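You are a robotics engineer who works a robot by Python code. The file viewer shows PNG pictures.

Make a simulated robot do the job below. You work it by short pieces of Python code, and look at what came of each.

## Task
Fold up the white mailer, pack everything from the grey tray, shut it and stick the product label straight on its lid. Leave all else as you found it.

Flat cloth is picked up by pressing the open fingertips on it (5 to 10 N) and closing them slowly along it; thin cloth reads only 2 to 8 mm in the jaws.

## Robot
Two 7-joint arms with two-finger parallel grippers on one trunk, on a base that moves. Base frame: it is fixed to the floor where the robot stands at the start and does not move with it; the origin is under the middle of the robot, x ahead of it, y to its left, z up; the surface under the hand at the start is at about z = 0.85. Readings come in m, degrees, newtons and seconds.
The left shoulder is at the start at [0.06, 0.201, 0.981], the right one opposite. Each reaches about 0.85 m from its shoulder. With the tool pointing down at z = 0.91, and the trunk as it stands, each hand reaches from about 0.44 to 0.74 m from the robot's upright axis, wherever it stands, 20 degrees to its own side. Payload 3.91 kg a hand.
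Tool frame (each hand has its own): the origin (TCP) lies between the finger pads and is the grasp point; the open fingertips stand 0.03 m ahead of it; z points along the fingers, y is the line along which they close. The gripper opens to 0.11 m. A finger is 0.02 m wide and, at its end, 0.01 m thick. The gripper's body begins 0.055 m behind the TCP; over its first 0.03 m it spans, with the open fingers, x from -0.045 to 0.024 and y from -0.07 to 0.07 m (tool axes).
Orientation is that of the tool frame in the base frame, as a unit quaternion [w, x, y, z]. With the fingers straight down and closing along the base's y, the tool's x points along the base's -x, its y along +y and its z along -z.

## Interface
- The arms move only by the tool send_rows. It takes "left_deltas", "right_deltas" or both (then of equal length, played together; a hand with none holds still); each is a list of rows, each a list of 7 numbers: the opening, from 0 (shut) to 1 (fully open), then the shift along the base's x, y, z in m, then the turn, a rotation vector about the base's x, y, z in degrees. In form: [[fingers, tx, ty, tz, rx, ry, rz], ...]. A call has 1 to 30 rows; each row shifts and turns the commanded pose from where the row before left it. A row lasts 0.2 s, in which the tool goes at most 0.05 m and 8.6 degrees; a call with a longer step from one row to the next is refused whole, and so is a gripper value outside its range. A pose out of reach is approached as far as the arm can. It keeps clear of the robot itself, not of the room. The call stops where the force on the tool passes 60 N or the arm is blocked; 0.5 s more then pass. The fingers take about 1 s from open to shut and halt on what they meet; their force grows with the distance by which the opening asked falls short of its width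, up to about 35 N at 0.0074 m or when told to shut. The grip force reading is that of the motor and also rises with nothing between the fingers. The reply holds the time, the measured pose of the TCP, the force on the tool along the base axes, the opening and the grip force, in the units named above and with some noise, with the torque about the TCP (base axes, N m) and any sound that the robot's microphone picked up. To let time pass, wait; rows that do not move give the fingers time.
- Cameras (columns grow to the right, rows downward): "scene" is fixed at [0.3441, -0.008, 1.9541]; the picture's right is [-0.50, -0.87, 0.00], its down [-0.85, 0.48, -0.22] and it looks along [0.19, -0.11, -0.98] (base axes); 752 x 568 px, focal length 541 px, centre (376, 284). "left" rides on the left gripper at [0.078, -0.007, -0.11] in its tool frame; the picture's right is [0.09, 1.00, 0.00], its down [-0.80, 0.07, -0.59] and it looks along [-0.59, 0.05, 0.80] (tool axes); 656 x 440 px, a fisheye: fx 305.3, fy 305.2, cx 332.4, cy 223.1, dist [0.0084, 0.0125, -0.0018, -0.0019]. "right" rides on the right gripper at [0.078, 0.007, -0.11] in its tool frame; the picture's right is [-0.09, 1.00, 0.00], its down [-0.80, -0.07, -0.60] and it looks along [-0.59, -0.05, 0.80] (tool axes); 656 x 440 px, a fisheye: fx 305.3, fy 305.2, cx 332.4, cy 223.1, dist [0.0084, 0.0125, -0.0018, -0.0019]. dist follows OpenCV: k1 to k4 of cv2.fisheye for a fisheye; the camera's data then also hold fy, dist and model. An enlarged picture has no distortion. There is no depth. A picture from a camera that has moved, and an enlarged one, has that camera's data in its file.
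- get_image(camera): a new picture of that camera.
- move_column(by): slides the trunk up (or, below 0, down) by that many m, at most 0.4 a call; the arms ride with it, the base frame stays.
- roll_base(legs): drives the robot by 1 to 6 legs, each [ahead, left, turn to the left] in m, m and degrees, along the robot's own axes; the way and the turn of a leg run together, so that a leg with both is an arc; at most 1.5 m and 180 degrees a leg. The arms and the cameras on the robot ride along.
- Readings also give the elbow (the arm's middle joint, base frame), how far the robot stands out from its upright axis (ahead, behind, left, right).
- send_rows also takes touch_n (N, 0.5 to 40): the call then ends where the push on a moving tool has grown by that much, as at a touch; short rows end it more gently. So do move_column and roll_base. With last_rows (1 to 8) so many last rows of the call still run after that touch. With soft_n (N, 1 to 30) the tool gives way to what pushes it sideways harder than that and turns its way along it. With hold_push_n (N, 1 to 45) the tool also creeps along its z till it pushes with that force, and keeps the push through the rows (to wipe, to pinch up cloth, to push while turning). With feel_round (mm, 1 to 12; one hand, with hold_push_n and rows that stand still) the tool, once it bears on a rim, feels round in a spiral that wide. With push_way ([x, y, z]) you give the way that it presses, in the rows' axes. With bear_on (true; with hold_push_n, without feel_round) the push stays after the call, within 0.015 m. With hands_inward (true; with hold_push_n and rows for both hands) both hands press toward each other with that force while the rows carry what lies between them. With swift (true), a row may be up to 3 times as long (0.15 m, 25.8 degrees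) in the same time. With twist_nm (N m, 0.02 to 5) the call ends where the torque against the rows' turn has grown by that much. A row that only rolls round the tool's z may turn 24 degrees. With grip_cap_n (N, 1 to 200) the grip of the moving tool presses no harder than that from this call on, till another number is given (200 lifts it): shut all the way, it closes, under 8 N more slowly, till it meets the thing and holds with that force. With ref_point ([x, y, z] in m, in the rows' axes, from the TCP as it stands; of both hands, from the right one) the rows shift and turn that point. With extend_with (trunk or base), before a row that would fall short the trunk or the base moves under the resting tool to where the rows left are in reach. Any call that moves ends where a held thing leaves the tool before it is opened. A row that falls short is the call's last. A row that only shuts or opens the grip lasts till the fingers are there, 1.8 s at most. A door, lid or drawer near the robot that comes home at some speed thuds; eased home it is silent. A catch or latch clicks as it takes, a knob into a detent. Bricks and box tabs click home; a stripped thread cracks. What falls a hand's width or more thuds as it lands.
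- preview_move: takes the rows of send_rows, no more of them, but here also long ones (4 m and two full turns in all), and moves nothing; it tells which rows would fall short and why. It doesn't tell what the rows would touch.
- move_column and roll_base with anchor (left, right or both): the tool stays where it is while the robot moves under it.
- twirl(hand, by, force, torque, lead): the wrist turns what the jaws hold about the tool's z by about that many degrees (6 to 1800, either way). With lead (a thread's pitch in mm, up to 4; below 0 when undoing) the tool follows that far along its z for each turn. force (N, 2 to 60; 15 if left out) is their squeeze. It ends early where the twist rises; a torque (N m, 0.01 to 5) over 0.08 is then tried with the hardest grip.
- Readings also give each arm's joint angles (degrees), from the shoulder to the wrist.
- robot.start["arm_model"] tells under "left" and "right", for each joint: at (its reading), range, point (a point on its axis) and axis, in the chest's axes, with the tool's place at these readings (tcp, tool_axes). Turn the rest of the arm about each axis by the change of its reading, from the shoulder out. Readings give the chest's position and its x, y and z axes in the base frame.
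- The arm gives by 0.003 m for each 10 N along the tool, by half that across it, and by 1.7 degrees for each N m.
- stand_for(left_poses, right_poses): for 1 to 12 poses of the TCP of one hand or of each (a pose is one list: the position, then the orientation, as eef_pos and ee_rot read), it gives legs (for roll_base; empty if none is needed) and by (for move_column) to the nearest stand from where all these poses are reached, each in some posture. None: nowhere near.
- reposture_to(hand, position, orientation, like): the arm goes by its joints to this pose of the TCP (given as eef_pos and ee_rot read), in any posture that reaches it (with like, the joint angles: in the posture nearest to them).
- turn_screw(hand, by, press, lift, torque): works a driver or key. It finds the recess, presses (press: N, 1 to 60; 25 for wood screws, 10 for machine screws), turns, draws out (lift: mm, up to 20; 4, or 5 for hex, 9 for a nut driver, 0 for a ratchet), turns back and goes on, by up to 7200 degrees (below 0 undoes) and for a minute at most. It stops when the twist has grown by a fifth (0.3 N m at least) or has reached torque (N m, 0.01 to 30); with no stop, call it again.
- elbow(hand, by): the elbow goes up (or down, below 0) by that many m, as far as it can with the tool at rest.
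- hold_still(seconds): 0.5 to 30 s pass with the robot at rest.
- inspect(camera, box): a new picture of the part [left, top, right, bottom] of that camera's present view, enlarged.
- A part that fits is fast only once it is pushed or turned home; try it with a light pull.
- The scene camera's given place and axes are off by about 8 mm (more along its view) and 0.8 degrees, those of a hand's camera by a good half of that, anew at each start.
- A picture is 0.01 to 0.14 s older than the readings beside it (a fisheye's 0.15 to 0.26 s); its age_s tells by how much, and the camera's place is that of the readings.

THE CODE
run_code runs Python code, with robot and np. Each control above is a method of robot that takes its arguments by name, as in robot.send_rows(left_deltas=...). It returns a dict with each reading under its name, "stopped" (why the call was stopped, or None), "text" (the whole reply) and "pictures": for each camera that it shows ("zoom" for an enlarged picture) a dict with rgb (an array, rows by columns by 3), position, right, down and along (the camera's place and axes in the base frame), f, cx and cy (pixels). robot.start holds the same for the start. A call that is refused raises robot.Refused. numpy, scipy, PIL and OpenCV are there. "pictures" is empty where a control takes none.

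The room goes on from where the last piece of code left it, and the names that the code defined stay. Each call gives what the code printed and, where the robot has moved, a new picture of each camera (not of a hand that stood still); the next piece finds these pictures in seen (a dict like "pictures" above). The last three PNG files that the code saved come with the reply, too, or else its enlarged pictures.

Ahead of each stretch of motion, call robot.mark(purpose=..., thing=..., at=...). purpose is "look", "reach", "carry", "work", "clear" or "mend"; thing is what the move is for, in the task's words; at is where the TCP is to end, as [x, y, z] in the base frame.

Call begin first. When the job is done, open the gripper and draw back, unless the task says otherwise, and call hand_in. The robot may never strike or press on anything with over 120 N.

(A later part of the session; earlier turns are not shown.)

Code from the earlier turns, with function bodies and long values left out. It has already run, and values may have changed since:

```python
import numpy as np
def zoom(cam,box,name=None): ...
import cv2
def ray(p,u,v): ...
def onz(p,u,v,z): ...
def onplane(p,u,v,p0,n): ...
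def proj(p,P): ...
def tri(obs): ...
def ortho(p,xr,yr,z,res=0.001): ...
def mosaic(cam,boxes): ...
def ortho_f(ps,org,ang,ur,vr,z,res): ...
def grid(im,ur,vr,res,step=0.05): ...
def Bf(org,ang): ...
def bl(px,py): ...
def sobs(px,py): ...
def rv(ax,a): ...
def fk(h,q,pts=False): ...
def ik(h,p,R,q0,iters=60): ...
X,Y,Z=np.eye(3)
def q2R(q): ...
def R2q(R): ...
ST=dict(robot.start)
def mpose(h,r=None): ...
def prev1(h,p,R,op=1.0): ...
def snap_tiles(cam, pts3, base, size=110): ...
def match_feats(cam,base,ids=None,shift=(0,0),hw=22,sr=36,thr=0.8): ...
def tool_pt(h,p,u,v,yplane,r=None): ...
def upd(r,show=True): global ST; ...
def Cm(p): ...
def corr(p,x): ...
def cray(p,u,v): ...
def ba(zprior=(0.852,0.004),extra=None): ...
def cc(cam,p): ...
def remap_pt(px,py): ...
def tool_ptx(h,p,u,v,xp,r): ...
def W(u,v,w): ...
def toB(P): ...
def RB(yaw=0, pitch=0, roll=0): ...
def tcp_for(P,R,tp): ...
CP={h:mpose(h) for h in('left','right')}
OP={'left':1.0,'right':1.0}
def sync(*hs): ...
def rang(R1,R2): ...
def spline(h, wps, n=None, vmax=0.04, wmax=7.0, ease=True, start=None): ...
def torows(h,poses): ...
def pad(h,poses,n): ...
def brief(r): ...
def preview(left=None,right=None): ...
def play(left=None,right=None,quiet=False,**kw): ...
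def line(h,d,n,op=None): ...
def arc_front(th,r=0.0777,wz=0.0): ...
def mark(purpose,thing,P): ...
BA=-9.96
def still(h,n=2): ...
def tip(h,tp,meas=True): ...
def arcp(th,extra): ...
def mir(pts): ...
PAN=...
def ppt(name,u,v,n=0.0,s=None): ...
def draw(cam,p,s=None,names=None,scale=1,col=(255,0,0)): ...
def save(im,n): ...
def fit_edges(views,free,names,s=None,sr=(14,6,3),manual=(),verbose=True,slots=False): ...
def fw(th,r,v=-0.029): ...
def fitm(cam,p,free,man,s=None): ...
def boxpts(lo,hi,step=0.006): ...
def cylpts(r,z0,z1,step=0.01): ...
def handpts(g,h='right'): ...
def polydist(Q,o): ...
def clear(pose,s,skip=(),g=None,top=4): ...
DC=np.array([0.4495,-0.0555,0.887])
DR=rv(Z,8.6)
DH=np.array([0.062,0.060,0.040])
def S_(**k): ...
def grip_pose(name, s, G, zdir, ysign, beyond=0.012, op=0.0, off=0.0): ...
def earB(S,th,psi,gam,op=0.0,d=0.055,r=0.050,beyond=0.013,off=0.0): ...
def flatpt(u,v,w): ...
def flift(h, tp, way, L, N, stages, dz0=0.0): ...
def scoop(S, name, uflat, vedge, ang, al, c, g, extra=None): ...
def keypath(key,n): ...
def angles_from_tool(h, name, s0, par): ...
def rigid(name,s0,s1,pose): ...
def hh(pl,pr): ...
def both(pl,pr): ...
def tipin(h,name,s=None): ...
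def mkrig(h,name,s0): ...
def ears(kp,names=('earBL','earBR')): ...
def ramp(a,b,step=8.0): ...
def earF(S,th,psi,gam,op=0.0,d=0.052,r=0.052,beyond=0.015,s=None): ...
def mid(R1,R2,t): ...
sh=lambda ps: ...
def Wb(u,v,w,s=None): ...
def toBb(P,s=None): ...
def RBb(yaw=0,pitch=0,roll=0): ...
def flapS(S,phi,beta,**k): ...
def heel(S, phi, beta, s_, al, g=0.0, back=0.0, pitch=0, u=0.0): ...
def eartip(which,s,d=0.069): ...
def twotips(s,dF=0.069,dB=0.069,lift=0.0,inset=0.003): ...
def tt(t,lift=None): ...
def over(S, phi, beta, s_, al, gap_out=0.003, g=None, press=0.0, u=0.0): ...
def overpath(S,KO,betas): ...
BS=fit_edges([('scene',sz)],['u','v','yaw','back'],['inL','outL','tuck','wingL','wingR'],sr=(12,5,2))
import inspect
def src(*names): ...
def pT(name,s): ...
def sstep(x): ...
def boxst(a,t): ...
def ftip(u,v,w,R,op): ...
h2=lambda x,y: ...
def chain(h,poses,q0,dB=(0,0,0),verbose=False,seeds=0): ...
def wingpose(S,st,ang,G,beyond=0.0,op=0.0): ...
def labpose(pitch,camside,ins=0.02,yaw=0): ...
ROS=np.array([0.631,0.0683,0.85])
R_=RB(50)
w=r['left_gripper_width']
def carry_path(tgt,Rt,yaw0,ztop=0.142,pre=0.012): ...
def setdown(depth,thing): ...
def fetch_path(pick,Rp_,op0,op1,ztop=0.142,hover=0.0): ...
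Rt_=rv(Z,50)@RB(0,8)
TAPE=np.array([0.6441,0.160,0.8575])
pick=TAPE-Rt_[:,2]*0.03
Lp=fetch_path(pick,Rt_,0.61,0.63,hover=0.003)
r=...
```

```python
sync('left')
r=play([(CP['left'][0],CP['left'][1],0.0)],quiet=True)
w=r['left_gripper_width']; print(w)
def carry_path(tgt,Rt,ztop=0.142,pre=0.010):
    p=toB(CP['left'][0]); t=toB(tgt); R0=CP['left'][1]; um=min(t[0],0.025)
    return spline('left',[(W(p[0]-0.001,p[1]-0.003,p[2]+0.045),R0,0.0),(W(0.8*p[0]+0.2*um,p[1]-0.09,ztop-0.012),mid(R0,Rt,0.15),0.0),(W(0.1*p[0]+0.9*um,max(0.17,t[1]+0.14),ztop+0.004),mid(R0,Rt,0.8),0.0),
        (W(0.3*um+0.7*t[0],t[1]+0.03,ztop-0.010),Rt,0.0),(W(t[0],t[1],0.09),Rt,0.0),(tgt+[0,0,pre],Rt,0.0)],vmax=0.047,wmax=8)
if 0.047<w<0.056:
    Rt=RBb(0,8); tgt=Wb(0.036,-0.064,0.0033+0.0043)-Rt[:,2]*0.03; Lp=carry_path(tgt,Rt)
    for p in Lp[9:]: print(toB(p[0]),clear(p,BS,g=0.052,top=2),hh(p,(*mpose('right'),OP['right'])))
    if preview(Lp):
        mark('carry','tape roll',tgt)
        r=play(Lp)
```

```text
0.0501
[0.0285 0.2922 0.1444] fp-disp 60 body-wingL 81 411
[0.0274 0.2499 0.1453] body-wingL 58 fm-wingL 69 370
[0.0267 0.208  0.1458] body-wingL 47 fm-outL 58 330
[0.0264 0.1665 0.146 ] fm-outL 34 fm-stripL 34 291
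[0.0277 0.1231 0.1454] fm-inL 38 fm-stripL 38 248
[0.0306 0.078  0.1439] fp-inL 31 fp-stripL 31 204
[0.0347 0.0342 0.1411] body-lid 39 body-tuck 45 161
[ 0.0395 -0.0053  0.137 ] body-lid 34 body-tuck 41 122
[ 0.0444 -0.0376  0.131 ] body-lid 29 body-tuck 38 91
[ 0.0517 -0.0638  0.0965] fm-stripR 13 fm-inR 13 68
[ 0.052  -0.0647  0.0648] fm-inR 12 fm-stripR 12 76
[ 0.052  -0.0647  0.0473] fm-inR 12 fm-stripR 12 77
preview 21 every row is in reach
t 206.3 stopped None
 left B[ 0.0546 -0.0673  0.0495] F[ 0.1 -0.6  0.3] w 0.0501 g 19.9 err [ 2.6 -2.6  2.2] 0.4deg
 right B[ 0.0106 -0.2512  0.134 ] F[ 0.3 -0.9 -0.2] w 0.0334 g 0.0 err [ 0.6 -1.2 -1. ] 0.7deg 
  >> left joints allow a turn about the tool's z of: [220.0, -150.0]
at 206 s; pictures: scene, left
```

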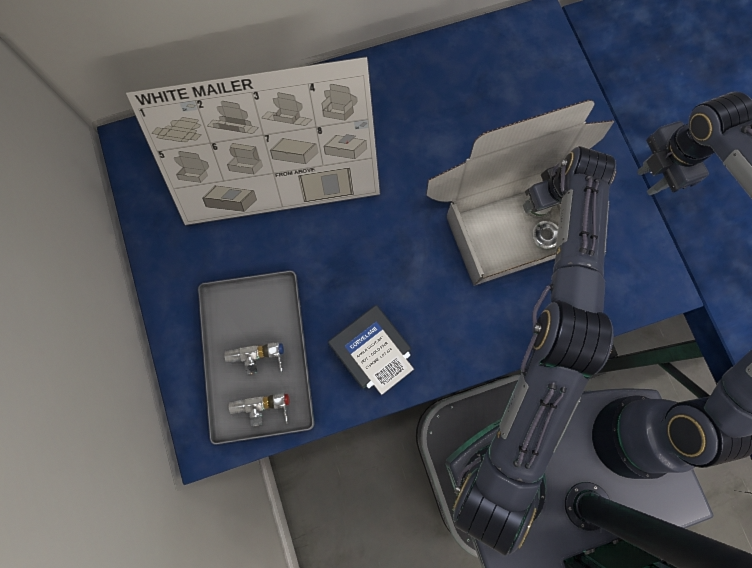

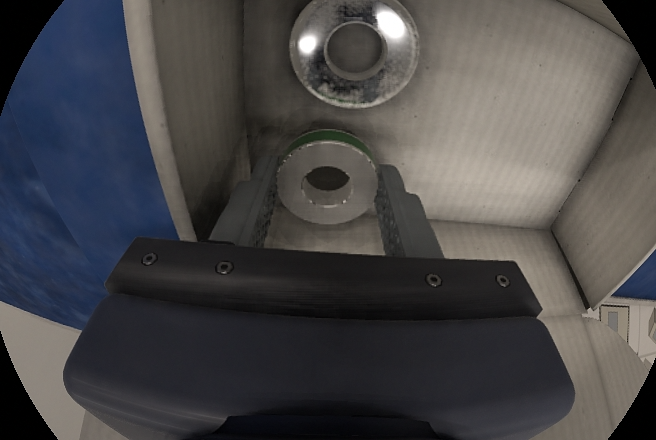

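```python
r=setdown(0.017,'tape roll')
dV=np.array([-0.359,-0.933,0]); BLUE=np.array([0.5752,0.2046,0.861])+dV*0.0885
Rt_=RB(79); pick=BLUE+[0,0,0.03]
Lp=fetch_path(pick,Rt_,0.54,0.43,hover=0.026)
for p in Lp[:10]: print(toB(p[0]),clear(p,BS,top=2))
print([clear(p,BS,top=1) for p in Lp[10:]])
if preview(Lp):
    mark('reach','blue valve in the tray',pick)
    r=play([(CP['left'][0],CP['left'][1],0.54)]+Lp+[Lp[-1]],grip_cap_n=200)
```

```text
t 207.8 stopped stopped in row 4 (left hand): the force on the tool changed by as much as was asked; the commanded pose now lies on the row's line, as far along as the tool got
 left B[ 0.0541 -0.0651  0.0362] F[ 1.5  0.5 -0.1] w 0.0497 g 20.3 err [-0.5  2.1  3.7] 0.0deg
 right B[ 0.0107 -0.2511  0.1338] F[-0.3  1.2 -0.4] w 0.0334 g 0.0 err [ 0.7 -1.1 -1.2] 0.7deg 
  >> left joints allow a turn about the tool's z of: [220.0, -150.0] | stopped in row 4 (left hand): the force on the tool changed by as much as was asked; the commanded pose now lies on the row's line, as far along as the tool got
set at [ 0.0382 -0.0645  0.0065] stopped in row 4 (left hand): the force on the tool changed by as much as was asked; the commanded pose now lies on the row's line, as far along as the tool got
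[ 0.0541 -0.0651  0.0528] fm-inR 8 fm-stripR 8
[ 0.0541 -0.0651  0.0827] fm-inR 8 fm-stripR 8
[ 0.044  -0.0538  0.1166] fm-stripR 25 fm-inR 25
[ 0.029  -0.0259  0.1346] body-lid 45 body-tuck 52
[0.0238 0.0051 0.1379] body-lid 49 body-tuck 56
[0.0202 0.0417 0.1404] fp-inL 48 fp-stripL 48
[0.0175 0.0818 0.1422] fp-inL 29 fp-stripL 29
[0.0149 0.1231 0.1433] fp-outL 36 fp-stripL 36
[0.0119 0.1635 0.1439] fm-outL 32 fm-stripL 32
[0.0078 0.2009 0.144 ] fm-outL 53 fm-stripL 53
['body-wingL 70', 'fp-disp 52', 'fp-disp 34', 'fp-disp 31', 'fp-disp 29', 'fp-disp 27', 'fp-disp 25', 'fp-disp 42', 'fp-disp 82', 'fp-table 77', 'fm-table 55', 'fm-table 37']
preview 22 every row is in reach
t 213.4 stopped None
 left B[-0.0519  0.5645  0.0661] F[ 0.4 -0.2  0.4] w 0.0477 g 0.1 err [ 0.1  1.3 -0.9] 0.3deg
 right B[ 0.01   -0.251   0.1341] F[-0.3  0.2 -0.1] w 0.0334 g 0.1 err [-0.  -1.  -0.9] 0.7deg 
  >> left joints allow a turn about the tool's z of: [230.0, -160.0]
at 213 s; pictures: scene, left
```

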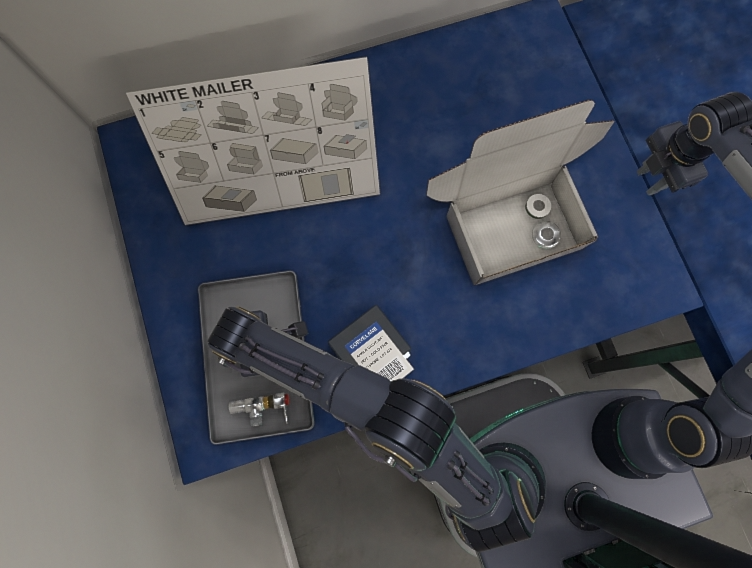

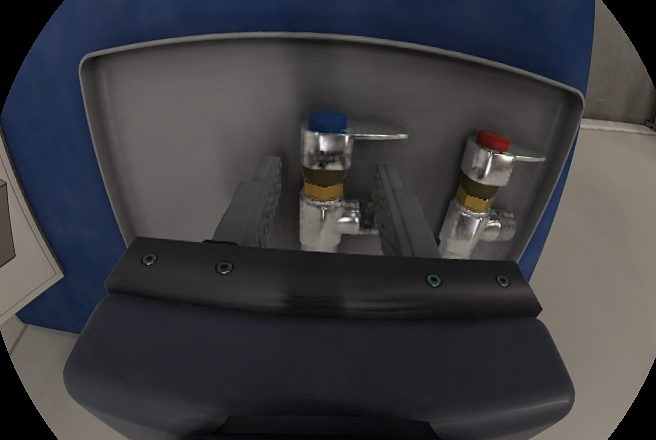

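```python
pl=seen['left']; q=cc('left',pl); p,R=mpose('left')
for nm,px in dict(lever=(380,135),hubL=(303,160),hubR=(351,160),cone=(324,178),outlet=(360,200),cap=(328,115)).items():
    P=onz(q,*px,0.868 if nm!='lever' else 0.872); print(nm,np.round(R.T@(P-p),4))
for nm,px in dict(lever=(528,158),hubL=(466,160),hubR=(510,168)).items():
    print('red',nm,onz(q,*px,0.868 if nm!='lever' else 0.872))
RED=np.array([0.4811,0.2405,0.861])+dV*0.0885; print(RED)
```

```text
lever [0.021  0.0286 0.0442]
hubL [ 0.0002 -0.0129  0.0481]
hubR [0.0025 0.0149 0.0481]
cone [-0.0106  0.0002  0.0481]
outlet [-0.0241  0.0237  0.048 ]
cap [ 0.0284 -0.0006  0.0482]
red lever [0.4167 0.1495 0.872 ]
red hubL [0.4599 0.1436 0.868 ]
red hubR [0.4283 0.1564 0.868 ]
[0.4493 0.1579 0.861 ]
at 213 s; pictures: none, as the robot has not moved
```

```python
sync('left'); p,R=CP['left']
g=p+R@np.array([0.003,0.0008,0]); g[2]=0.891
Lp=spline('left',[(g,RB(79),0.43)],n=3)
r=play(Lp+[(g,RB(79),0.0)],quiet=True)
w=r['left_gripper_width']; print(w,np.array(r['left_eef_pos']),r['left_contact_force'])
if 0.024<w<0.031:
    Rt=RBb(); tgt=Wb(-0.027,-0.009,0.0033+0.008+0.03); Lp=carry_path(tgt,Rt,ztop=0.152)
    VP=np.array([[-0.092,y,z] for y in(-0.013,0.013) for z in(0.01,0.038)]+[[-0.043,0.04,0.038],[0.016,0.046,0.032],[0.026,0,0.036]])
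    for p in Lp:
        Q=VP@p[1].T+p[0]; dm=min((polydist((Q-pT(k,BS)[1])@pT(k,BS)[0],PAN[k][3]).min(),k) for k in PAN); dd=np.linalg.norm(np.clip(np.abs((Q-DC)@DR)-DH,0,None),axis=1).min()
        print(toB(p[0]),clear(p,BS,g=0.028,top=1),'| valve',round(dm[0]*1000),dm[1],'disp',round(dd*1000))
    print(np.round(Lp[-1][1][:,1]@rv(Z,BA),2))
```

```text
0.0291 [0.5411 0.1196 0.8918] [-1.1, -1.5, 2.5]
[-0.054   0.5613  0.0591] fm-table 29 | valve 410 outL disp 88
[-0.0543  0.5582  0.0883] fm-table 58 | valve 401 wingL disp 85
[-0.0514  0.5332  0.116 ] fm-disp 79 | valve 374 wingL disp 62
[-0.0462  0.4907  0.1358] fp-disp 49 | valve 333 wingL disp 34
[-0.0417  0.4524  0.1422] fp-disp 36 | valve 299 wingL disp 32
[-0.0369  0.4143  0.146 ] fp-disp 39 | valve 268 wingL disp 33
[-0.0319  0.3749  0.1492] fp-disp 42 | valve 232 outL disp 36
[-0.0267  0.3345  0.1517] fp-disp 45 | valve 194 outL disp 41
[-0.0218  0.2935  0.1536] fp-disp 50 | valve 157 outL disp 45
[-0.0175  0.2523  0.1549] fp-disp 77 | valve 112 wingL disp 60
[-0.0139  0.2112  0.1557] fm-outL 75 | valve 63 wingL disp 92
[-0.0114  0.1708  0.156 ] fm-outL 49 | valve 30 wingL disp 126
[-0.0096  0.1279  0.1551] fm-inL 43 | valve 25 wingL disp 164
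[-0.008   0.0834  0.1521] fp-inL 41 | valve 23 lid disp 204
[-0.007   0.0436  0.1471] fp-front 59 | valve 22 lid disp 240
[-0.0067  0.0138  0.1381] fp-front 55 | valve 21 lid disp 267
[-0.0067 -0.0083  0.0997] fp-front 46 | valve 18 back disp 286
[-0.0067 -0.0095  0.068 ] fm-base 35 | valve 16 back disp 287
[-0.0067 -0.0095  0.0513] fm-base 18 | valve 10 base disp 287
[0. 1. 0.]
at 215 s; pictures: scene, left
```

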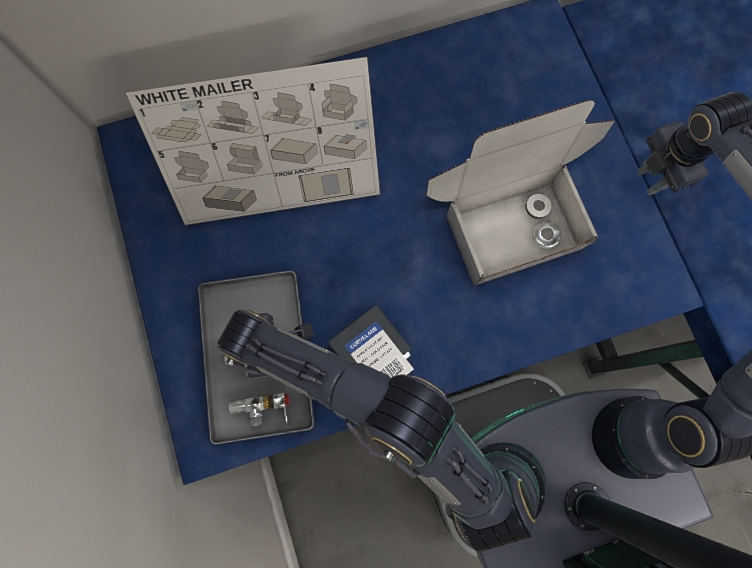

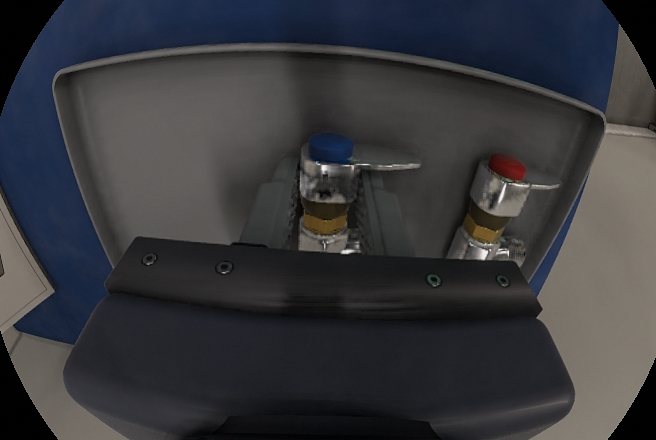

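```python
LpAll=Lp
if preview(LpAll):
    mark('carry','blue valve',tgt)
    r=play(LpAll[:3])
print(r['left_wrist_torque'])
z=zoom('scene',[205,300,325,420],'a.png')
```

```text
preview 19 every row is in reach
t 216.5 stopped None
 left B[-0.0556  0.5325  0.1162] F[-0.8 -0.3 -3.4] w 0.0291 g 35.2 err [-4.2 -0.7  0.2] 0.2deg
 right B[ 0.0103 -0.2507  0.134 ] F[ 0.7 -0.2  0.9] w 0.0334 g 0.0 err [ 0.3 -0.7 -1. ] 0.7deg 
  >> left joints allow a turn about the tool's z of: [220.0, -170.0]
[-0.14, 0.05, -0.02]
at 217 s; pictures: scene, left, a.png
```

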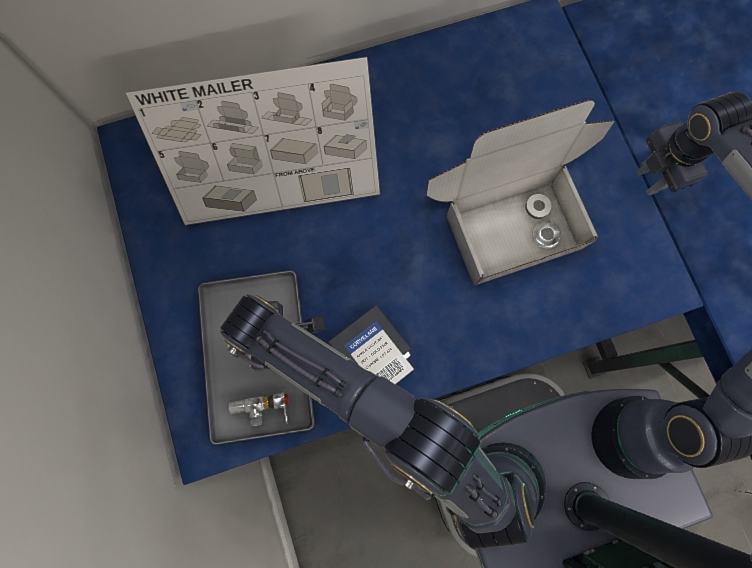

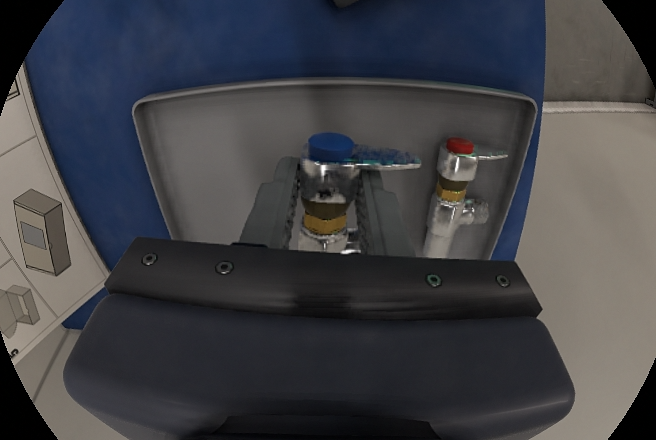

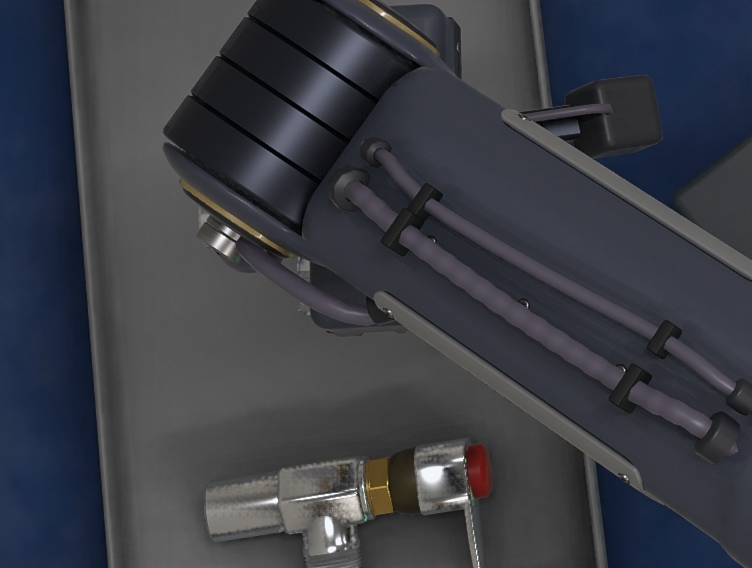

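```python
r=play(LpAll[3:]+[LpAll[-1]])
print(r['left_wrist_torque'])
```

```text
t 221.2 stopped None
 left B[-0.0094 -0.0104  0.0493] F[ 0.3  0.2 -2.8] w 0.0291 g 35.0 err [-2.7 -0.8 -2. ] 0.4deg
 right B[ 0.0111 -0.2512  0.1338] F[-0.2 -0.5 -0.5] w 0.0334 g 0.0 err [ 1.1 -1.2 -1.2] 0.7deg 
  >> left joints allow a turn about the tool's z of: [230.0, -170.0]
[0.02, 0.11, -0.01]
at 221 s; pictures: scene, left
```

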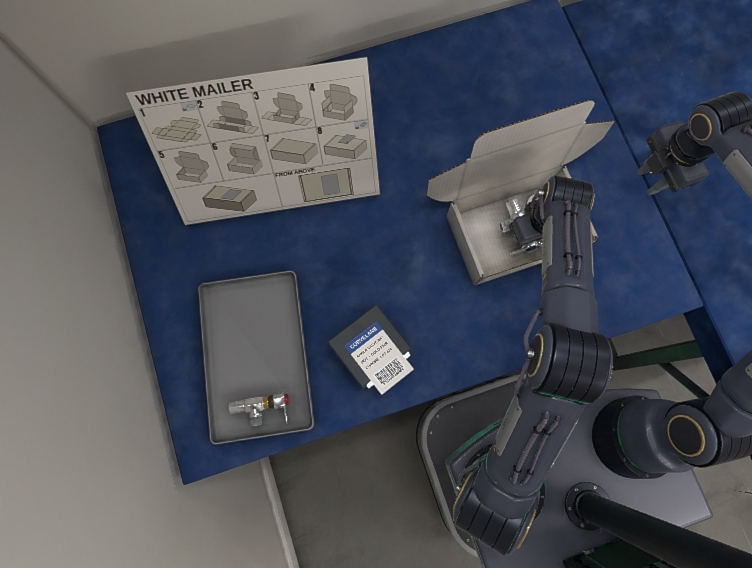

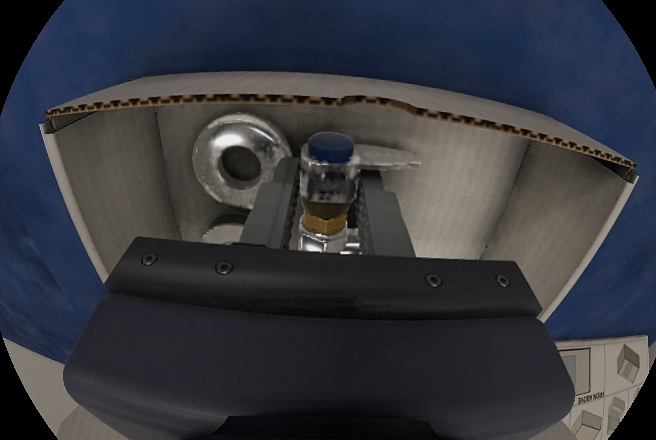

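```python
sync('left'); Lp=line('left',[0.002,0.002,-0.004],1); Lp+= [(Lp[0][0]-[0,0,0.003*i],Lp[0][1],0.0) for i in (1,2,3)]
mark('carry','blue valve',Lp[-1][0]); r=play(Lp,touch_n=3.5,quiet=True); sync('left'); print('set at',toBb(CP['left'][0]+CP['left'][1][:,2]*0.03))
Rt_=RB(79); pick=RED+dV*0.0015+np.array([-0.933,0.359,0])*0.001+[0,0,0.03]
Lp=fetch_path(pick,Rt_,0.34,0.43,ztop=0.152,hover=0.026)
print([clear(p,BS,top=1) for p in Lp])
if preview(Lp):
    mark('reach','red valve in the tray',pick)
    r=play([(CP['left'][0],CP['left'][1],0.34)]+Lp+[Lp[-1]])
pl=seen['left']
```

```text
t 222.7 stopped stopped in row 4 (left hand): the force on the tool changed by as much as was asked; the commanded pose now lies on the row's line, as far along as the tool got
 left B[-0.0057 -0.0083  0.0434] F[-0.5 -0.3 -3.2] w 0.0291 g 35.0 err [1.7 0.1 7.1] 0.0deg
 right B[ 0.0111 -0.2513  0.1339] F[ 0.5  0.6 -0.8] w 0.0334 g 0.0 err [ 1.1 -1.3 -1.1] 0.7deg 
  >> left joints allow a turn about the tool's z of: [230.0, -170.0] | stopped in row 4 (left hand): the force on the tool changed by as much as was asked; the commanded pose now lies on the row's line, as far along as the tool got
set at [-0.0259 -0.0076  0.0134]
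['fm-base 26', 'fm-front 46', 'fm-front 51', 'fp-front 59', 'fp-inL 43', 'fp-outL 40', 'fm-stripL 41', 'fm-outL 50', 'fm-outL 75', 'fp-disp 59', 'fp-disp 45', 'fp-disp 44', 'fm-disp 42', 'fm-disp 40', 'fm-disp 37', 'fm-disp 35', 'fm-disp 57', 'fm-table 95', 'fp-table 78', 'fm-table 55', 'fm-table 37']
preview 21 every row is in reach
t 228.9 stopped None
 left B[-0.1541  0.5798  0.0661] F[0.3 0.4 0.5] w 0.0472 g 0.0 err [-1.9 -1.2 -0.9] 0.2deg
 right B[ 0.0097 -0.2502  0.135 ] F[ 0.5 -0.4 -0.3] w 0.0334 g 0.0 err [-0.3 -0.2  0. ] 0.7deg 
  >> left joints allow a turn about the tool's z of: [210.0, -190.0]
at 229 s; pictures: scene, left
```

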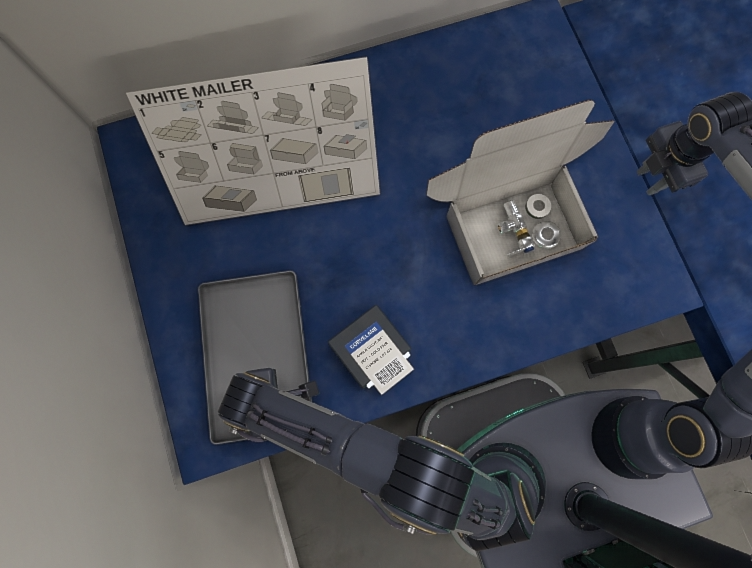

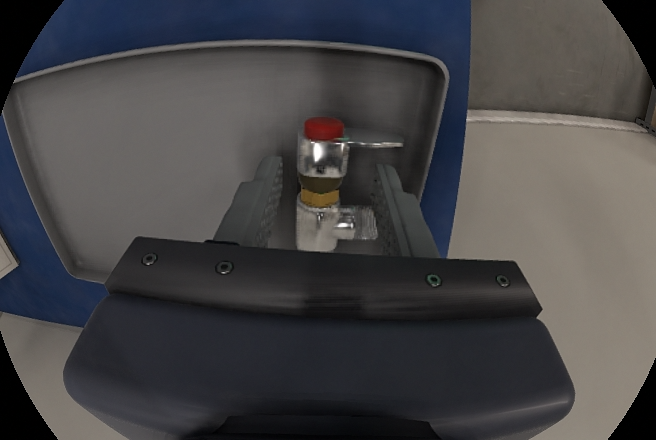

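```python
pl=seen['left']; q=cc('left',pl); p,R=mpose('left')
for nm,px in dict(lever=(378,145),hubL=(299,166),hubR=(347,167),cone=(320,184),outlet=(358,208),cap=(324,121),inlet=(316,250)).items():
    P=onz(q,*px,0.868 if nm!='lever' else 0.872); print(nm,np.round(R.T@(P-p),4))
sz=zoom('scene',[440,160,605,290]); q=cc('scene',sz)
org=W(BS['u'],BS['v'],0)
im=ortho_f([q],org[:2],BA+BS['yaw'],(-0.1,0.1),(-0.14,0.14),0.867,0.0003); save(grid(im,(-0.1,0.1),(-0.14,0.14),0.0003,step=0.02),'a.png')
```

```text
lever [0.0166 0.0258 0.0441]
hubL [-0.0022 -0.0177  0.0481]
hubR [-0.0005  0.0105  0.0481]
cone [-0.0133 -0.0046  0.0481]
outlet [-0.0286  0.0207  0.0482]
cap [ 0.0264 -0.005   0.048 ]
inlet [-0.0663 -0.0041  0.0483]
at 229 s; pictures: a.png
```

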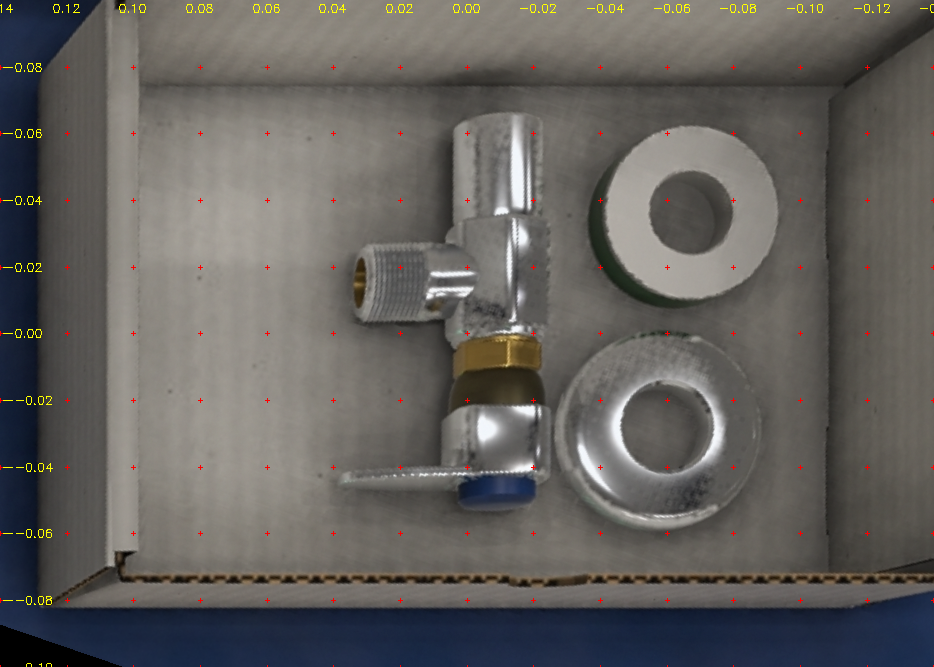

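```python
sync('left'); p,R=CP['left']
g=p+R@np.array([-0.0014,-0.0036,0]); g[2]=0.891
Lp=spline('left',[(g,RB(79),0.43)],n=3)
r=play(Lp+[(g,RB(79),0.0)],quiet=True)
w=r['left_gripper_width']; print(w,np.array(r['left_eef_pos']),r['left_contact_force'])
if 0.026<w<0.031:
    Rt=RBb(); tgt=Wb(-0.0225,0.055,0.0033+0.009+0.03); Lp=carry_path(tgt,Rt,ztop=0.156,pre=0.012); ok=True
    for p in Lp:
        Q=VP@p[1].T+p[0]; dm=min((polydist((Q-pT(k,BS)[1])@pT(k,BS)[0],PAN[k][3]).min(),k) for k in PAN); dd=np.linalg.norm(np.clip(np.abs((Q-DC)@DR)-DH,0,None),axis=1).min()
        print(toB(p[0]),clear(p,BS,g=0.028,top=1),'| valve',round(dm[0]*1000),dm[1],'disp',round(dd*1000)); ok&=(dm[0]>0.009 and dd>0.018)
    if ok and preview(Lp):
        mark('carry','red valve',tgt)
        r=play(Lp+[Lp[-1]])
```

```text
0.0289 [0.4514 0.1558 0.8906] [0.0, -0.2, -1.2]
[-0.1511  0.58    0.0595] fm-table 29 | valve 439 outL disp 126
[-0.1512  0.5767  0.0893] fm-table 59 | valve 436 outL disp 123
[-0.1429  0.5519  0.1182] fm-table 88 | valve 411 outL disp 98
[-0.1279  0.5108  0.1391] fm-disp 63 | valve 370 outL disp 62
[-0.1144  0.4733  0.1461] fm-disp 41 | valve 332 outL disp 37
[-0.1001  0.4365  0.1499] fm-disp 43 | valve 296 outL disp 37
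[-0.0847  0.3983  0.153 ] fm-disp 46 | valve 259 outL disp 40
[-0.0688  0.3592  0.1555] fm-disp 49 | valve 221 outL disp 41
[-0.0534  0.3194  0.1575] fp-disp 50 | valve 183 outL disp 43
[-0.0392  0.2792  0.1589] fp-disp 59 | valve 146 wingL disp 46
[-0.027   0.2388  0.1597] fp-disp 88 | valve 94 wingL disp 70
[-0.0177  0.1986  0.16  ] fm-outL 69 | valve 47 wingL disp 102
[-0.0101  0.1552  0.1583] fm-outL 47 | valve 26 wingL disp 140
[-0.004   0.1113  0.1529] fp-outL 41 | valve 19 lid disp 179
[-0.0021  0.0793  0.1429] fp-inL 34 | valve 17 lid disp 207
[-0.0021  0.0567  0.1044] fp-inL 34 | valve 14 inL disp 226
[-0.0021  0.0544  0.0713] fp-inL 33 | valve 12 back disp 228
[-0.0021  0.0544  0.0543] fm-base 21 | valve 10 back disp 228
preview 18 every row is in reach
t 235.8 stopped None
 left B[-0.0007  0.0552  0.0554] F[ 0.1  0.4 -2.3] w 0.0289 g 35.1 err [1.4 0.8 1.1] 0.4deg
 right B[ 0.0112 -0.2505  0.1339] F[-0.2 -0.  -0.6] w 0.0334 g 0.1 err [ 1.2 -0.5 -1.1] 0.7deg 
  >> left joints allow a turn about the tool's z of: [220.0, -180.0]
at 236 s; pictures: scene, left
```

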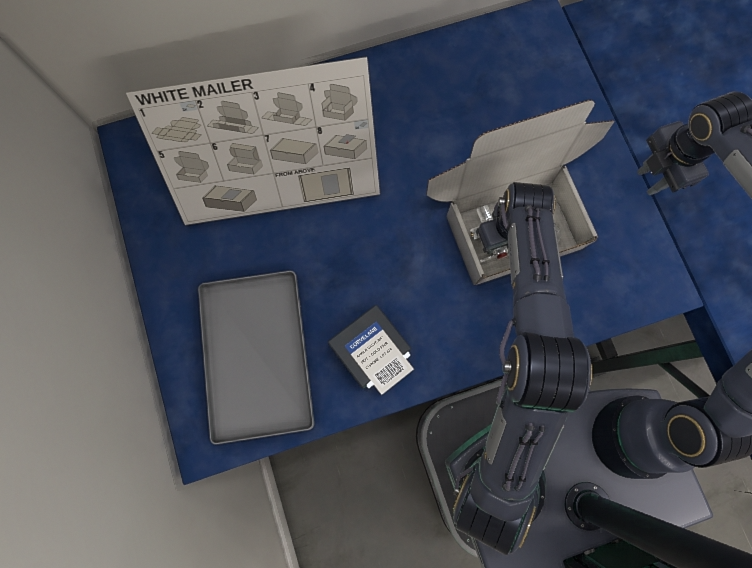

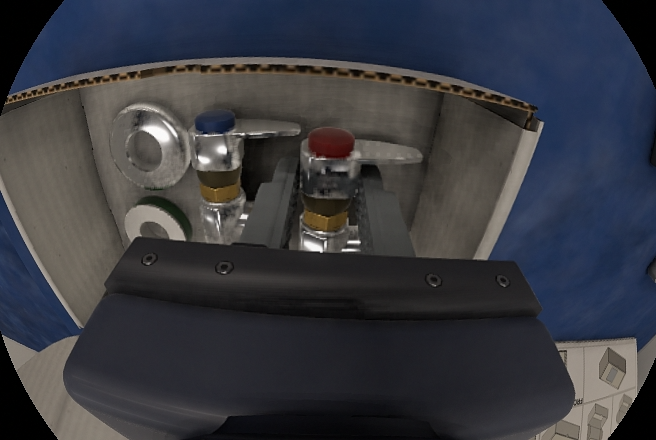

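```python
sync('left'); Lp=line('left',[-0.001,-0.0015,-0.006],1); Lp+= [(Lp[0][0]-[0,0,0.003*i],Lp[0][1],0.0) for i in (1,2,3,4)]
mark('carry','red valve',Lp[-1][0]); r=play(Lp,touch_n=3.5,quiet=True); sync('left'); print('set at',toBb(CP['left'][0]+CP['left'][1][:,2]*0.03))
mark('clear','red valve',CP['left'][0]+[0,0,0.15])
r=play([(CP['left'][0],CP['left'][1],0.34)],quiet=True); print(r['left_gripper_width'],ST['trunk travel left (down, up)'])
r=upd(robot.move_column(by=min(0.15,ST['trunk travel left (down, up)'][1]-0.005)),False); sync(); brief(r)
print(ST['chest position'],ST['trunk travel left (down, up)'])
```

```text
t 237.5 stopped stopped in row 5 (left hand): the force on the tool changed by as much as was asked; the commanded pose now lies on the row's line, as far along as the tool got
 left B[-0.0025  0.0532  0.039 ] F[ 1.3 -0.1 -3.4] w 0.0289 g 35.7 err [-0.9 -0.6  1.6] 0.0deg
 right B[ 0.0112 -0.2505  0.1339] F[0.2 0.1 0. ] w 0.0334 g 0.0 err [ 1.2 -0.5 -1.1] 0.7deg 
  >> left joints allow a turn about the tool's z of: [230.0, -180.0] | stopped in row 5 (left hand): the force on the tool changed by as much as was asked; the commanded pose now lies on the row's line, as far along as the tool got
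set at [-0.0231  0.0536  0.009 ]
0.0371 [-0.425, 0.165]
t 240.7 stopped None
 left B[-0.0009  0.0545  0.1893] F[-0.2  0.3 -0.5] w 0.0371 g 0.0 err [0. 0. 0.] 0.0deg
 right B[ 0.0103 -0.251   0.2831] F[0.8 0.6 0.6] w 0.0334 g 0.0 err [0. 0. 0.] 0.0deg
[0.0071, -0.288, 1.1297] [-0.575, 0.015]
at 241 s; pictures: scene, right, left
```

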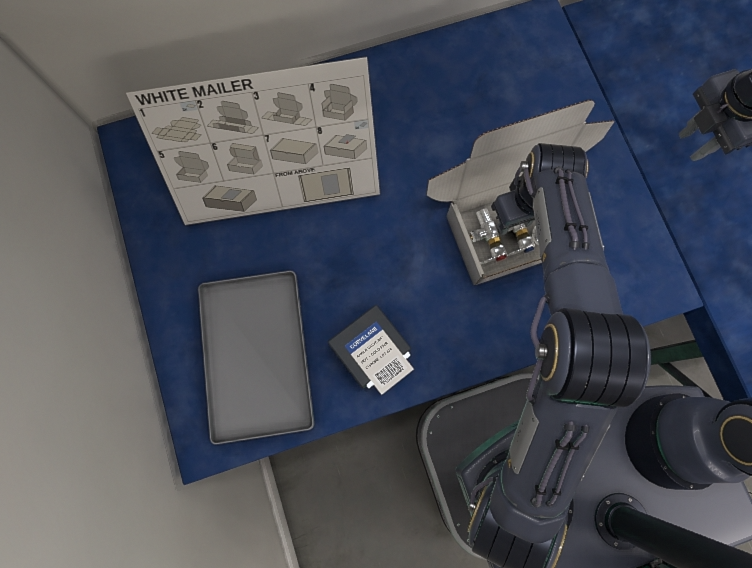

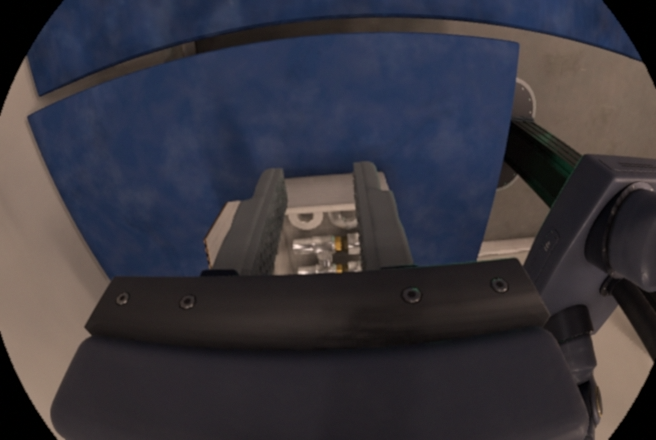

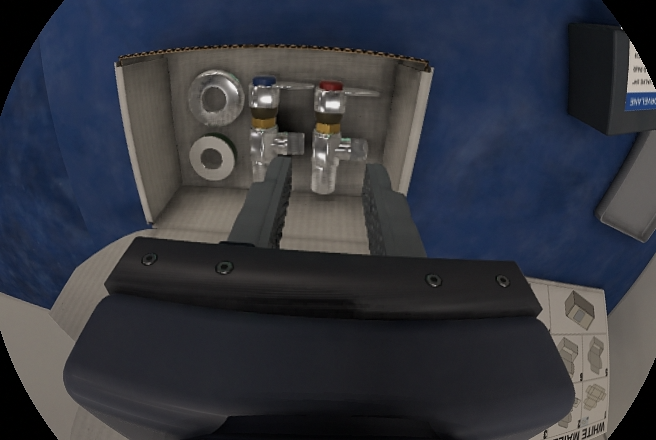

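```python
sz=zoom('scene',[410,85,630,300]); pl=seen['left']
s=fit_edges([('scene',sz),('left',pl)],['u','v','yaw','back','front'],['base','outL','stripL','stripR','outR','front','wingL','tuck','wingR'],s=BS,sr=(6,3))
CH0=np.array(ST['chest position']); QS={'left':np.array(ST['left_joint angles']),'right':np.array(ST['right_joint angles'])}
BS.update(u=s['u'],v=s['v'],yaw=s['yaw'],back=s['back'])
def lidS(theta,psi=94,gam=0,back=86.5): return S_(back=back,lid=theta+90-back,wingL=psi,wingR=psi,tuck=gam)
def dmin(pose,s,parts,pans,g):
    H=handpts(g); d=9
    for part in parts:
        P=H[part]@pose[1].T+pose[0]
        for k in pans:
            if k=='table': d=min(d,P[:,2].min()-0.85)
            else: Rk,t=pT(k,s); d=min(d,polydist((P-t)@Rk,PAN[k][3]).min())
    return d
from matplotlib.path import Path
def overlap(a,G):
    a=np.radians(a); x,y=np.meshgrid(np.arange(0.0005,0.05,0.001),np.arange(-0.0095,0.01,0.001))
    P=np.stack([0.158+G[0]+x*np.cos(a)-y*np.sin(a),0.113+G[1]+x*np.sin(a)+y*np.cos(a)],-1).reshape(-1,2)
    return int(Path(np.array(PAN['wingL'][3])).contains_points(P).sum())
for a in (33,36,39):
    for G in [(0.092,0.054),(0.096,0.054),(0.096,0.057),(0.092,0.058),(0.10,0.056)]:
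        p=wingpose('L',lidS(45),a,G)
        print(a,G,'area',overlap(a,G),'table %.0f wall %.0f'%(1000*dmin(p,lidS(45),['cam','body'],['table'],0.003),1000*dmin(p,lidS(45),['fp','fm','body'],['stripL','front'],0.003)),
          'body-tuck %.0f'%(1000*min(dmin(p,lidS(45,gam=g),['body'],['tuck'],0.003) for g in range(50,90,4))),'finger-tuck %.0f'%(1000*dmin(p,lidS(45,gam=104),['fp','fm'],['tuck'],0.003)))
```

```text
fit n 415 med 0.61 {'u': 0.0203, 'v': -0.0003, 'yaw': -0.2683, 'back': 85.7256, 'front': 86.7039}
Traceback (most recent call last):
  File "code125", line 15, in <module>
    from matplotlib.path import Path
ModuleNotFoundError: No module named 'matplotlib'
at 241 s; pictures: 404_zoom.png
```

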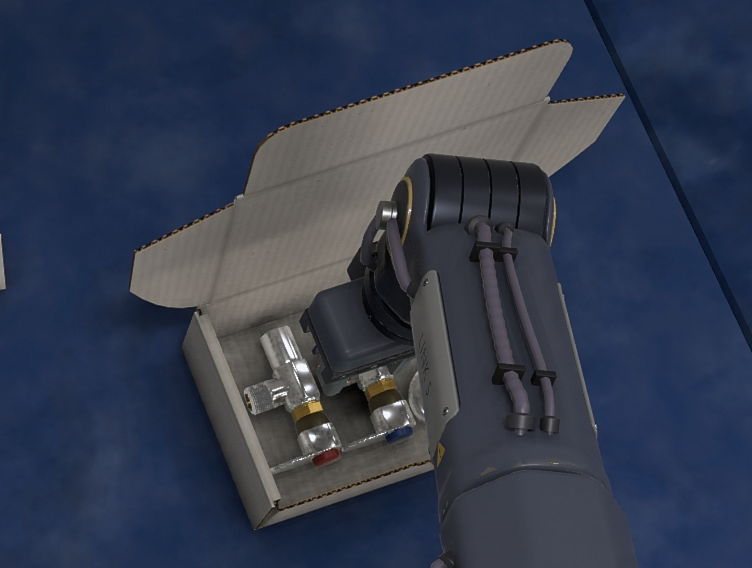

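```python
WP=(np.array(PAN['wingL'][3])*1e4).astype(np.float32)
def overlap(a,G):
    a=np.radians(a); x,y=np.meshgrid(np.arange(0.0005,0.05,0.001),np.arange(-0.0095,0.01,0.001))
    P=np.stack([0.158+G[0]+x*np.cos(a)-y*np.sin(a),0.113+G[1]+x*np.sin(a)+y*np.cos(a)],-1).reshape(-1,2)*1e4
    return sum(cv2.pointPolygonTest(WP,(float(p[0]),float(p[1])),False)>0 for p in P)
for a in (33,36,39,42):
    for G in [(0.092,0.054),(0.096,0.054),(0.096,0.057),(0.092,0.058),(0.10,0.056)]:
        p=wingpose('L',lidS(45),a,G)
        print(a,G,'area',overlap(a,G),'table %.0f wall %.0f'%(1000*dmin(p,lidS(45),['cam','body'],['table'],0.003),1000*dmin(p,lidS(45),['fp','fm','body'],['stripL','front'],0.003)),
          'body-tuck %.0f'%(1000*min(dmin(p,lidS(45,gam=g),['body'],['tuck'],0.003) for g in range(50,90,4))),'finger-tuck %.0f'%(1000*dmin(p,lidS(45,gam=104),['fp','fm'],['tuck'],0.003)))
q=cc('left',pl); print('red lever tip',toBb(onz(q,379,94,0.868)))
```

```text
33 (0.092, 0.054) area 532 table 27 wall 14 body-tuck -0 finger-tuck 1
33 (0.096, 0.054) area 509 table 30 wall 17 body-tuck 0 finger-tuck -1
33 (0.096, 0.057) area 424 table 28 wall 15 body-tuck 1 finger-tuck 1
33 (0.092, 0.058) area 403 table 24 wall 11 body-tuck 0 finger-tuck 4
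33 (0.1, 0.056) area 430 table 31 wall 18 body-tuck 2 finger-tuck 0
36 (0.092, 0.054) area 503 table 19 wall 14 body-tuck 0 finger-tuck 3
36 (0.096, 0.054) area 488 table 22 wall 17 body-tuck 3 finger-tuck 1
36 (0.096, 0.057) area 401 table 20 wall 15 body-tuck 5 finger-tuck 3
36 (0.092, 0.058) area 375 table 16 wall 11 body-tuck 4 finger-tuck 6
36 (0.1, 0.056) area 414 table 23 wall 18 body-tuck 6 finger-tuck 1
39 (0.092, 0.054) area 476 table 12 wall 14 body-tuck 5 finger-tuck 6
39 (0.096, 0.054) area 468 table 14 wall 17 body-tuck 7 finger-tuck 3
39 (0.096, 0.057) area 381 table 12 wall 15 body-tuck 9 finger-tuck 5
39 (0.092, 0.058) area 350 table 9 wall 11 body-tuck 8 finger-tuck 8
39 (0.1, 0.056) area 398 table 16 wall 18 body-tuck 10 finger-tuck 2
42 (0.092, 0.054) area 449 table 4 wall 14 body-tuck 9 finger-tuck 7
42 (0.096, 0.054) area 446 table 7 wall 16 body-tuck 11 finger-tuck 5
42 (0.096, 0.057) area 357 table 5 wall 14 body-tuck 13 finger-tuck 7
42 (0.092, 0.058) area 329 table 2 wall 11 body-tuck 13 finger-tuck 10
42 (0.1, 0.056) area 382 table 9 wall 18 body-tuck 14 finger-tuck 4
red lever tip [-0.0431  0.0991  0.018 ]
at 241 s; pictures: none, as the robot has not moved
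```

```python
aL,GL=36.5,(0.096,0.0565); aR,GR=15,(0.106,0.042)
def wl(st,back=0.0,op=0.0): return wingpose('L',st,aL,GL,beyond=-back,op=op)
def wr(st,back=0.0,op=0.0): return wingpose('R',st,aR,GR,beyond=-back,op=op)
s0=S_(back=86.0); sync()
o=0.32; pL=wl(s0,0.052,o); pR=wr(s0,0.05,o)
La=spline('left',[(W(0.02,0.15,0.235),mid(CP['left'][1],pL[1],0.5),o),(pL[0]+rv(Z,BA)@np.array([-0.022,0.004,0.004]),mid(CP['left'][1],pL[1],0.95),o),wl(s0,0.04,o),wl(s0,0,o)],wmax=8)
Ra=spline('right',[(pR[0]+rv(Z,BA)@np.array([-0.03,-0.015,0.012]),mid(CP['right'][1],pR[1],0.85),o),wr(s0,0.04,o),wr(s0,0,o)],n=len(La))
for a,b in zip(La,Ra): print(toBb(a[0]),clear(a,s0,top=2),'|',toBb(b[0]),clear(b,s0,top=2),hh(a,b))
key=np.array([[-4,0],[-4,22],[-3.5,46],[-2.5,70],[1,89],[9,94],[22,94],[35,94],[46,91]],float)
ks=keypath(key,24); sts=[lidS(k[0],k[1],back=86+0.5*min(1,i/12)) for i,k in enumerate(ks)]
Lf=[wl(s) for s in sts]; Rf=[wr(s) for s in sts]
print([round(rang(a[1],b[1]),1) for a,b in zip(Lf,Lf[1:])])
preview(La,Ra); preview(La[2::3]+[La[-1]]+Lf[1::2],Ra[2::3]+[Ra[-1]]+Rf[1::2])
```

```text
[-0.0215  0.0609  0.1931] body-tuck 69 body-lid 70 | [-0.0048 -0.2472  0.2831] fm-wingR 103 body-tuck 133 203
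[-0.0207  0.0733  0.2006] body-tuck 68 body-lid 71 | [ 0.0034 -0.2402  0.2829] fm-wingR 93 body-tuck 124 217
[-0.0188  0.0885  0.2094] body-tuck 67 body-lid 73 | [ 0.0135 -0.2318  0.2824] fm-wingR 81 body-tuck 113 228
[-0.0159  0.1032  0.2173] body-tuck 66 body-lid 75 | [ 0.0234 -0.2238  0.2816] fm-wingR 71 body-tuck 103 240
[-0.0122  0.1176  0.2241] body-tuck 66 body-lid 79 | [ 0.0332 -0.2161  0.2805] fm-wingR 61 body-tuck 94 252
[-0.0078  0.1316  0.2297] body-tuck 68 fp-wingL 73 | [ 0.0428 -0.2089  0.2791] fm-wingR 53 fp-wingR 84 265
[-0.003   0.1451  0.2338] fp-wingL 66 body-tuck 71 | [ 0.0524 -0.2019  0.2775] fm-wingR 45 fp-wingR 75 280
[0.0026 0.1589 0.2366] fp-wingL 60 fp-lid 76 | [ 0.0618 -0.1954  0.2757] fm-wingR 39 fp-wingR 65 296
[0.0109 0.1746 0.2391] fp-wingL 52 fp-lid 77 | [ 0.0713 -0.1891  0.2735] fm-wingR 34 fp-wingR 56 309
[0.0219 0.1905 0.2413] fp-wingL 42 fp-lid 79 | [ 0.0829 -0.1831  0.2684] fm-wingR 28 fp-wingR 43 323
[0.0353 0.205  0.243 ] fp-wingL 32 fm-wingL 71 | [ 0.0933 -0.1776  0.2609] fm-wingR 23 fp-wingR 29 336
[0.051  0.216  0.2443] fp-wingL 26 fm-wingL 60 | [ 0.0977 -0.173   0.2524] fp-wingR 20 fm-wingR 20 344
[0.0689 0.2218 0.2449] fp-wingL 24 fm-wingL 48 | [ 0.0976 -0.1692  0.2426] fp-wingR 16 fm-wingR 17 344
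[0.0957 0.2127 0.2333] fp-wingL 19 fm-wingL 20 | [ 0.097  -0.1659  0.2306] fp-wingR 15 fm-wingR 17 332
[0.0957 0.197  0.2125] fm-wingL 15 fp-wingL 17 | [ 0.0959 -0.1637  0.2198] fp-wingR 16 fm-wingR 17 317
[0.094  0.1873 0.1992] fp-wingL 16 fm-wingL 16 | [ 0.095  -0.1628  0.2141] fm-wingR 16 fp-wingR 16 307
[np.float64(7.3), np.float64(7.5), np.float64(7.8), np.float64(8.1), np.float64(8.1), np.float64(8.2), np.float64(8.2), np.float64(7.6), np.float64(7.5), np.float64(7.1), np.float64(4.8), np.float64(3.2), np.float64(3.3), np.float64(3.3), np.float64(3.9), np.float64(4.6), np.float64(4.6), np.float64(4.4), np.float64(4.4), np.float64(4.2), np.float64(3.9), np.float64(3.8), np.float64(3.7)]
preview 16 every row is in reach
preview 18 every row is in reach
at 241 s; pictures: scene
```

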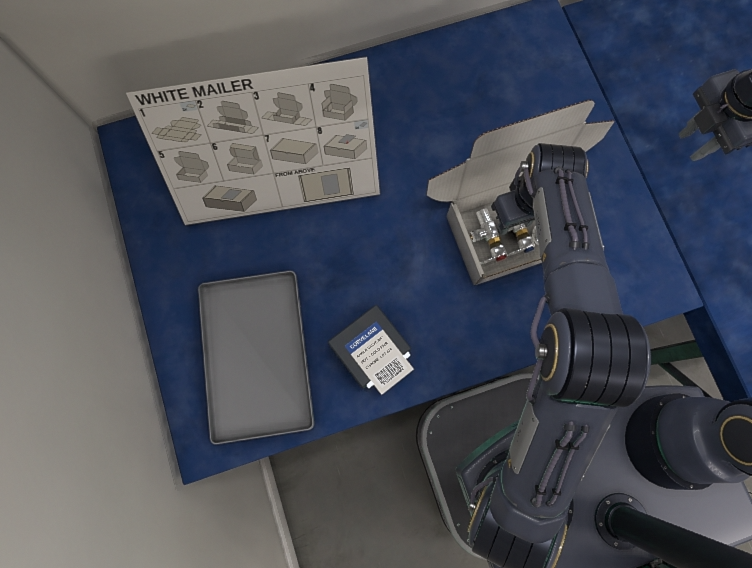

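```python
mark('reach','side wings of the lid',La[-1][0])
r=play(La+[La[-1]],Ra,grip_cap_n=200)
print(tipin('left','wingL',s0),tipin('right','wingR',s0))
```

```text
t 245.3 stopped None
 left B[0.1151 0.1879 0.1975] F[ 0.  -0.7  0. ] w 0.0349 g 0.1 err [-0.1  1.3 -1.7] 0.3deg
 right B[ 0.1141 -0.1654  0.2153] F[-0.4 -0.1  1. ] w 0.0345 g 0.0 err [-0.5 -1.9  1.2] 0.4deg 
  >> left joints allow a turn about the tool's z of: [90.0, -280.0] | right joints allow a turn about the tool's z of: [280.0, -90.0]
[0.2523 0.1707 0.0001] [ 0.2652 -0.157   0.0007]
at 245 s; pictures: scene, right, left
```

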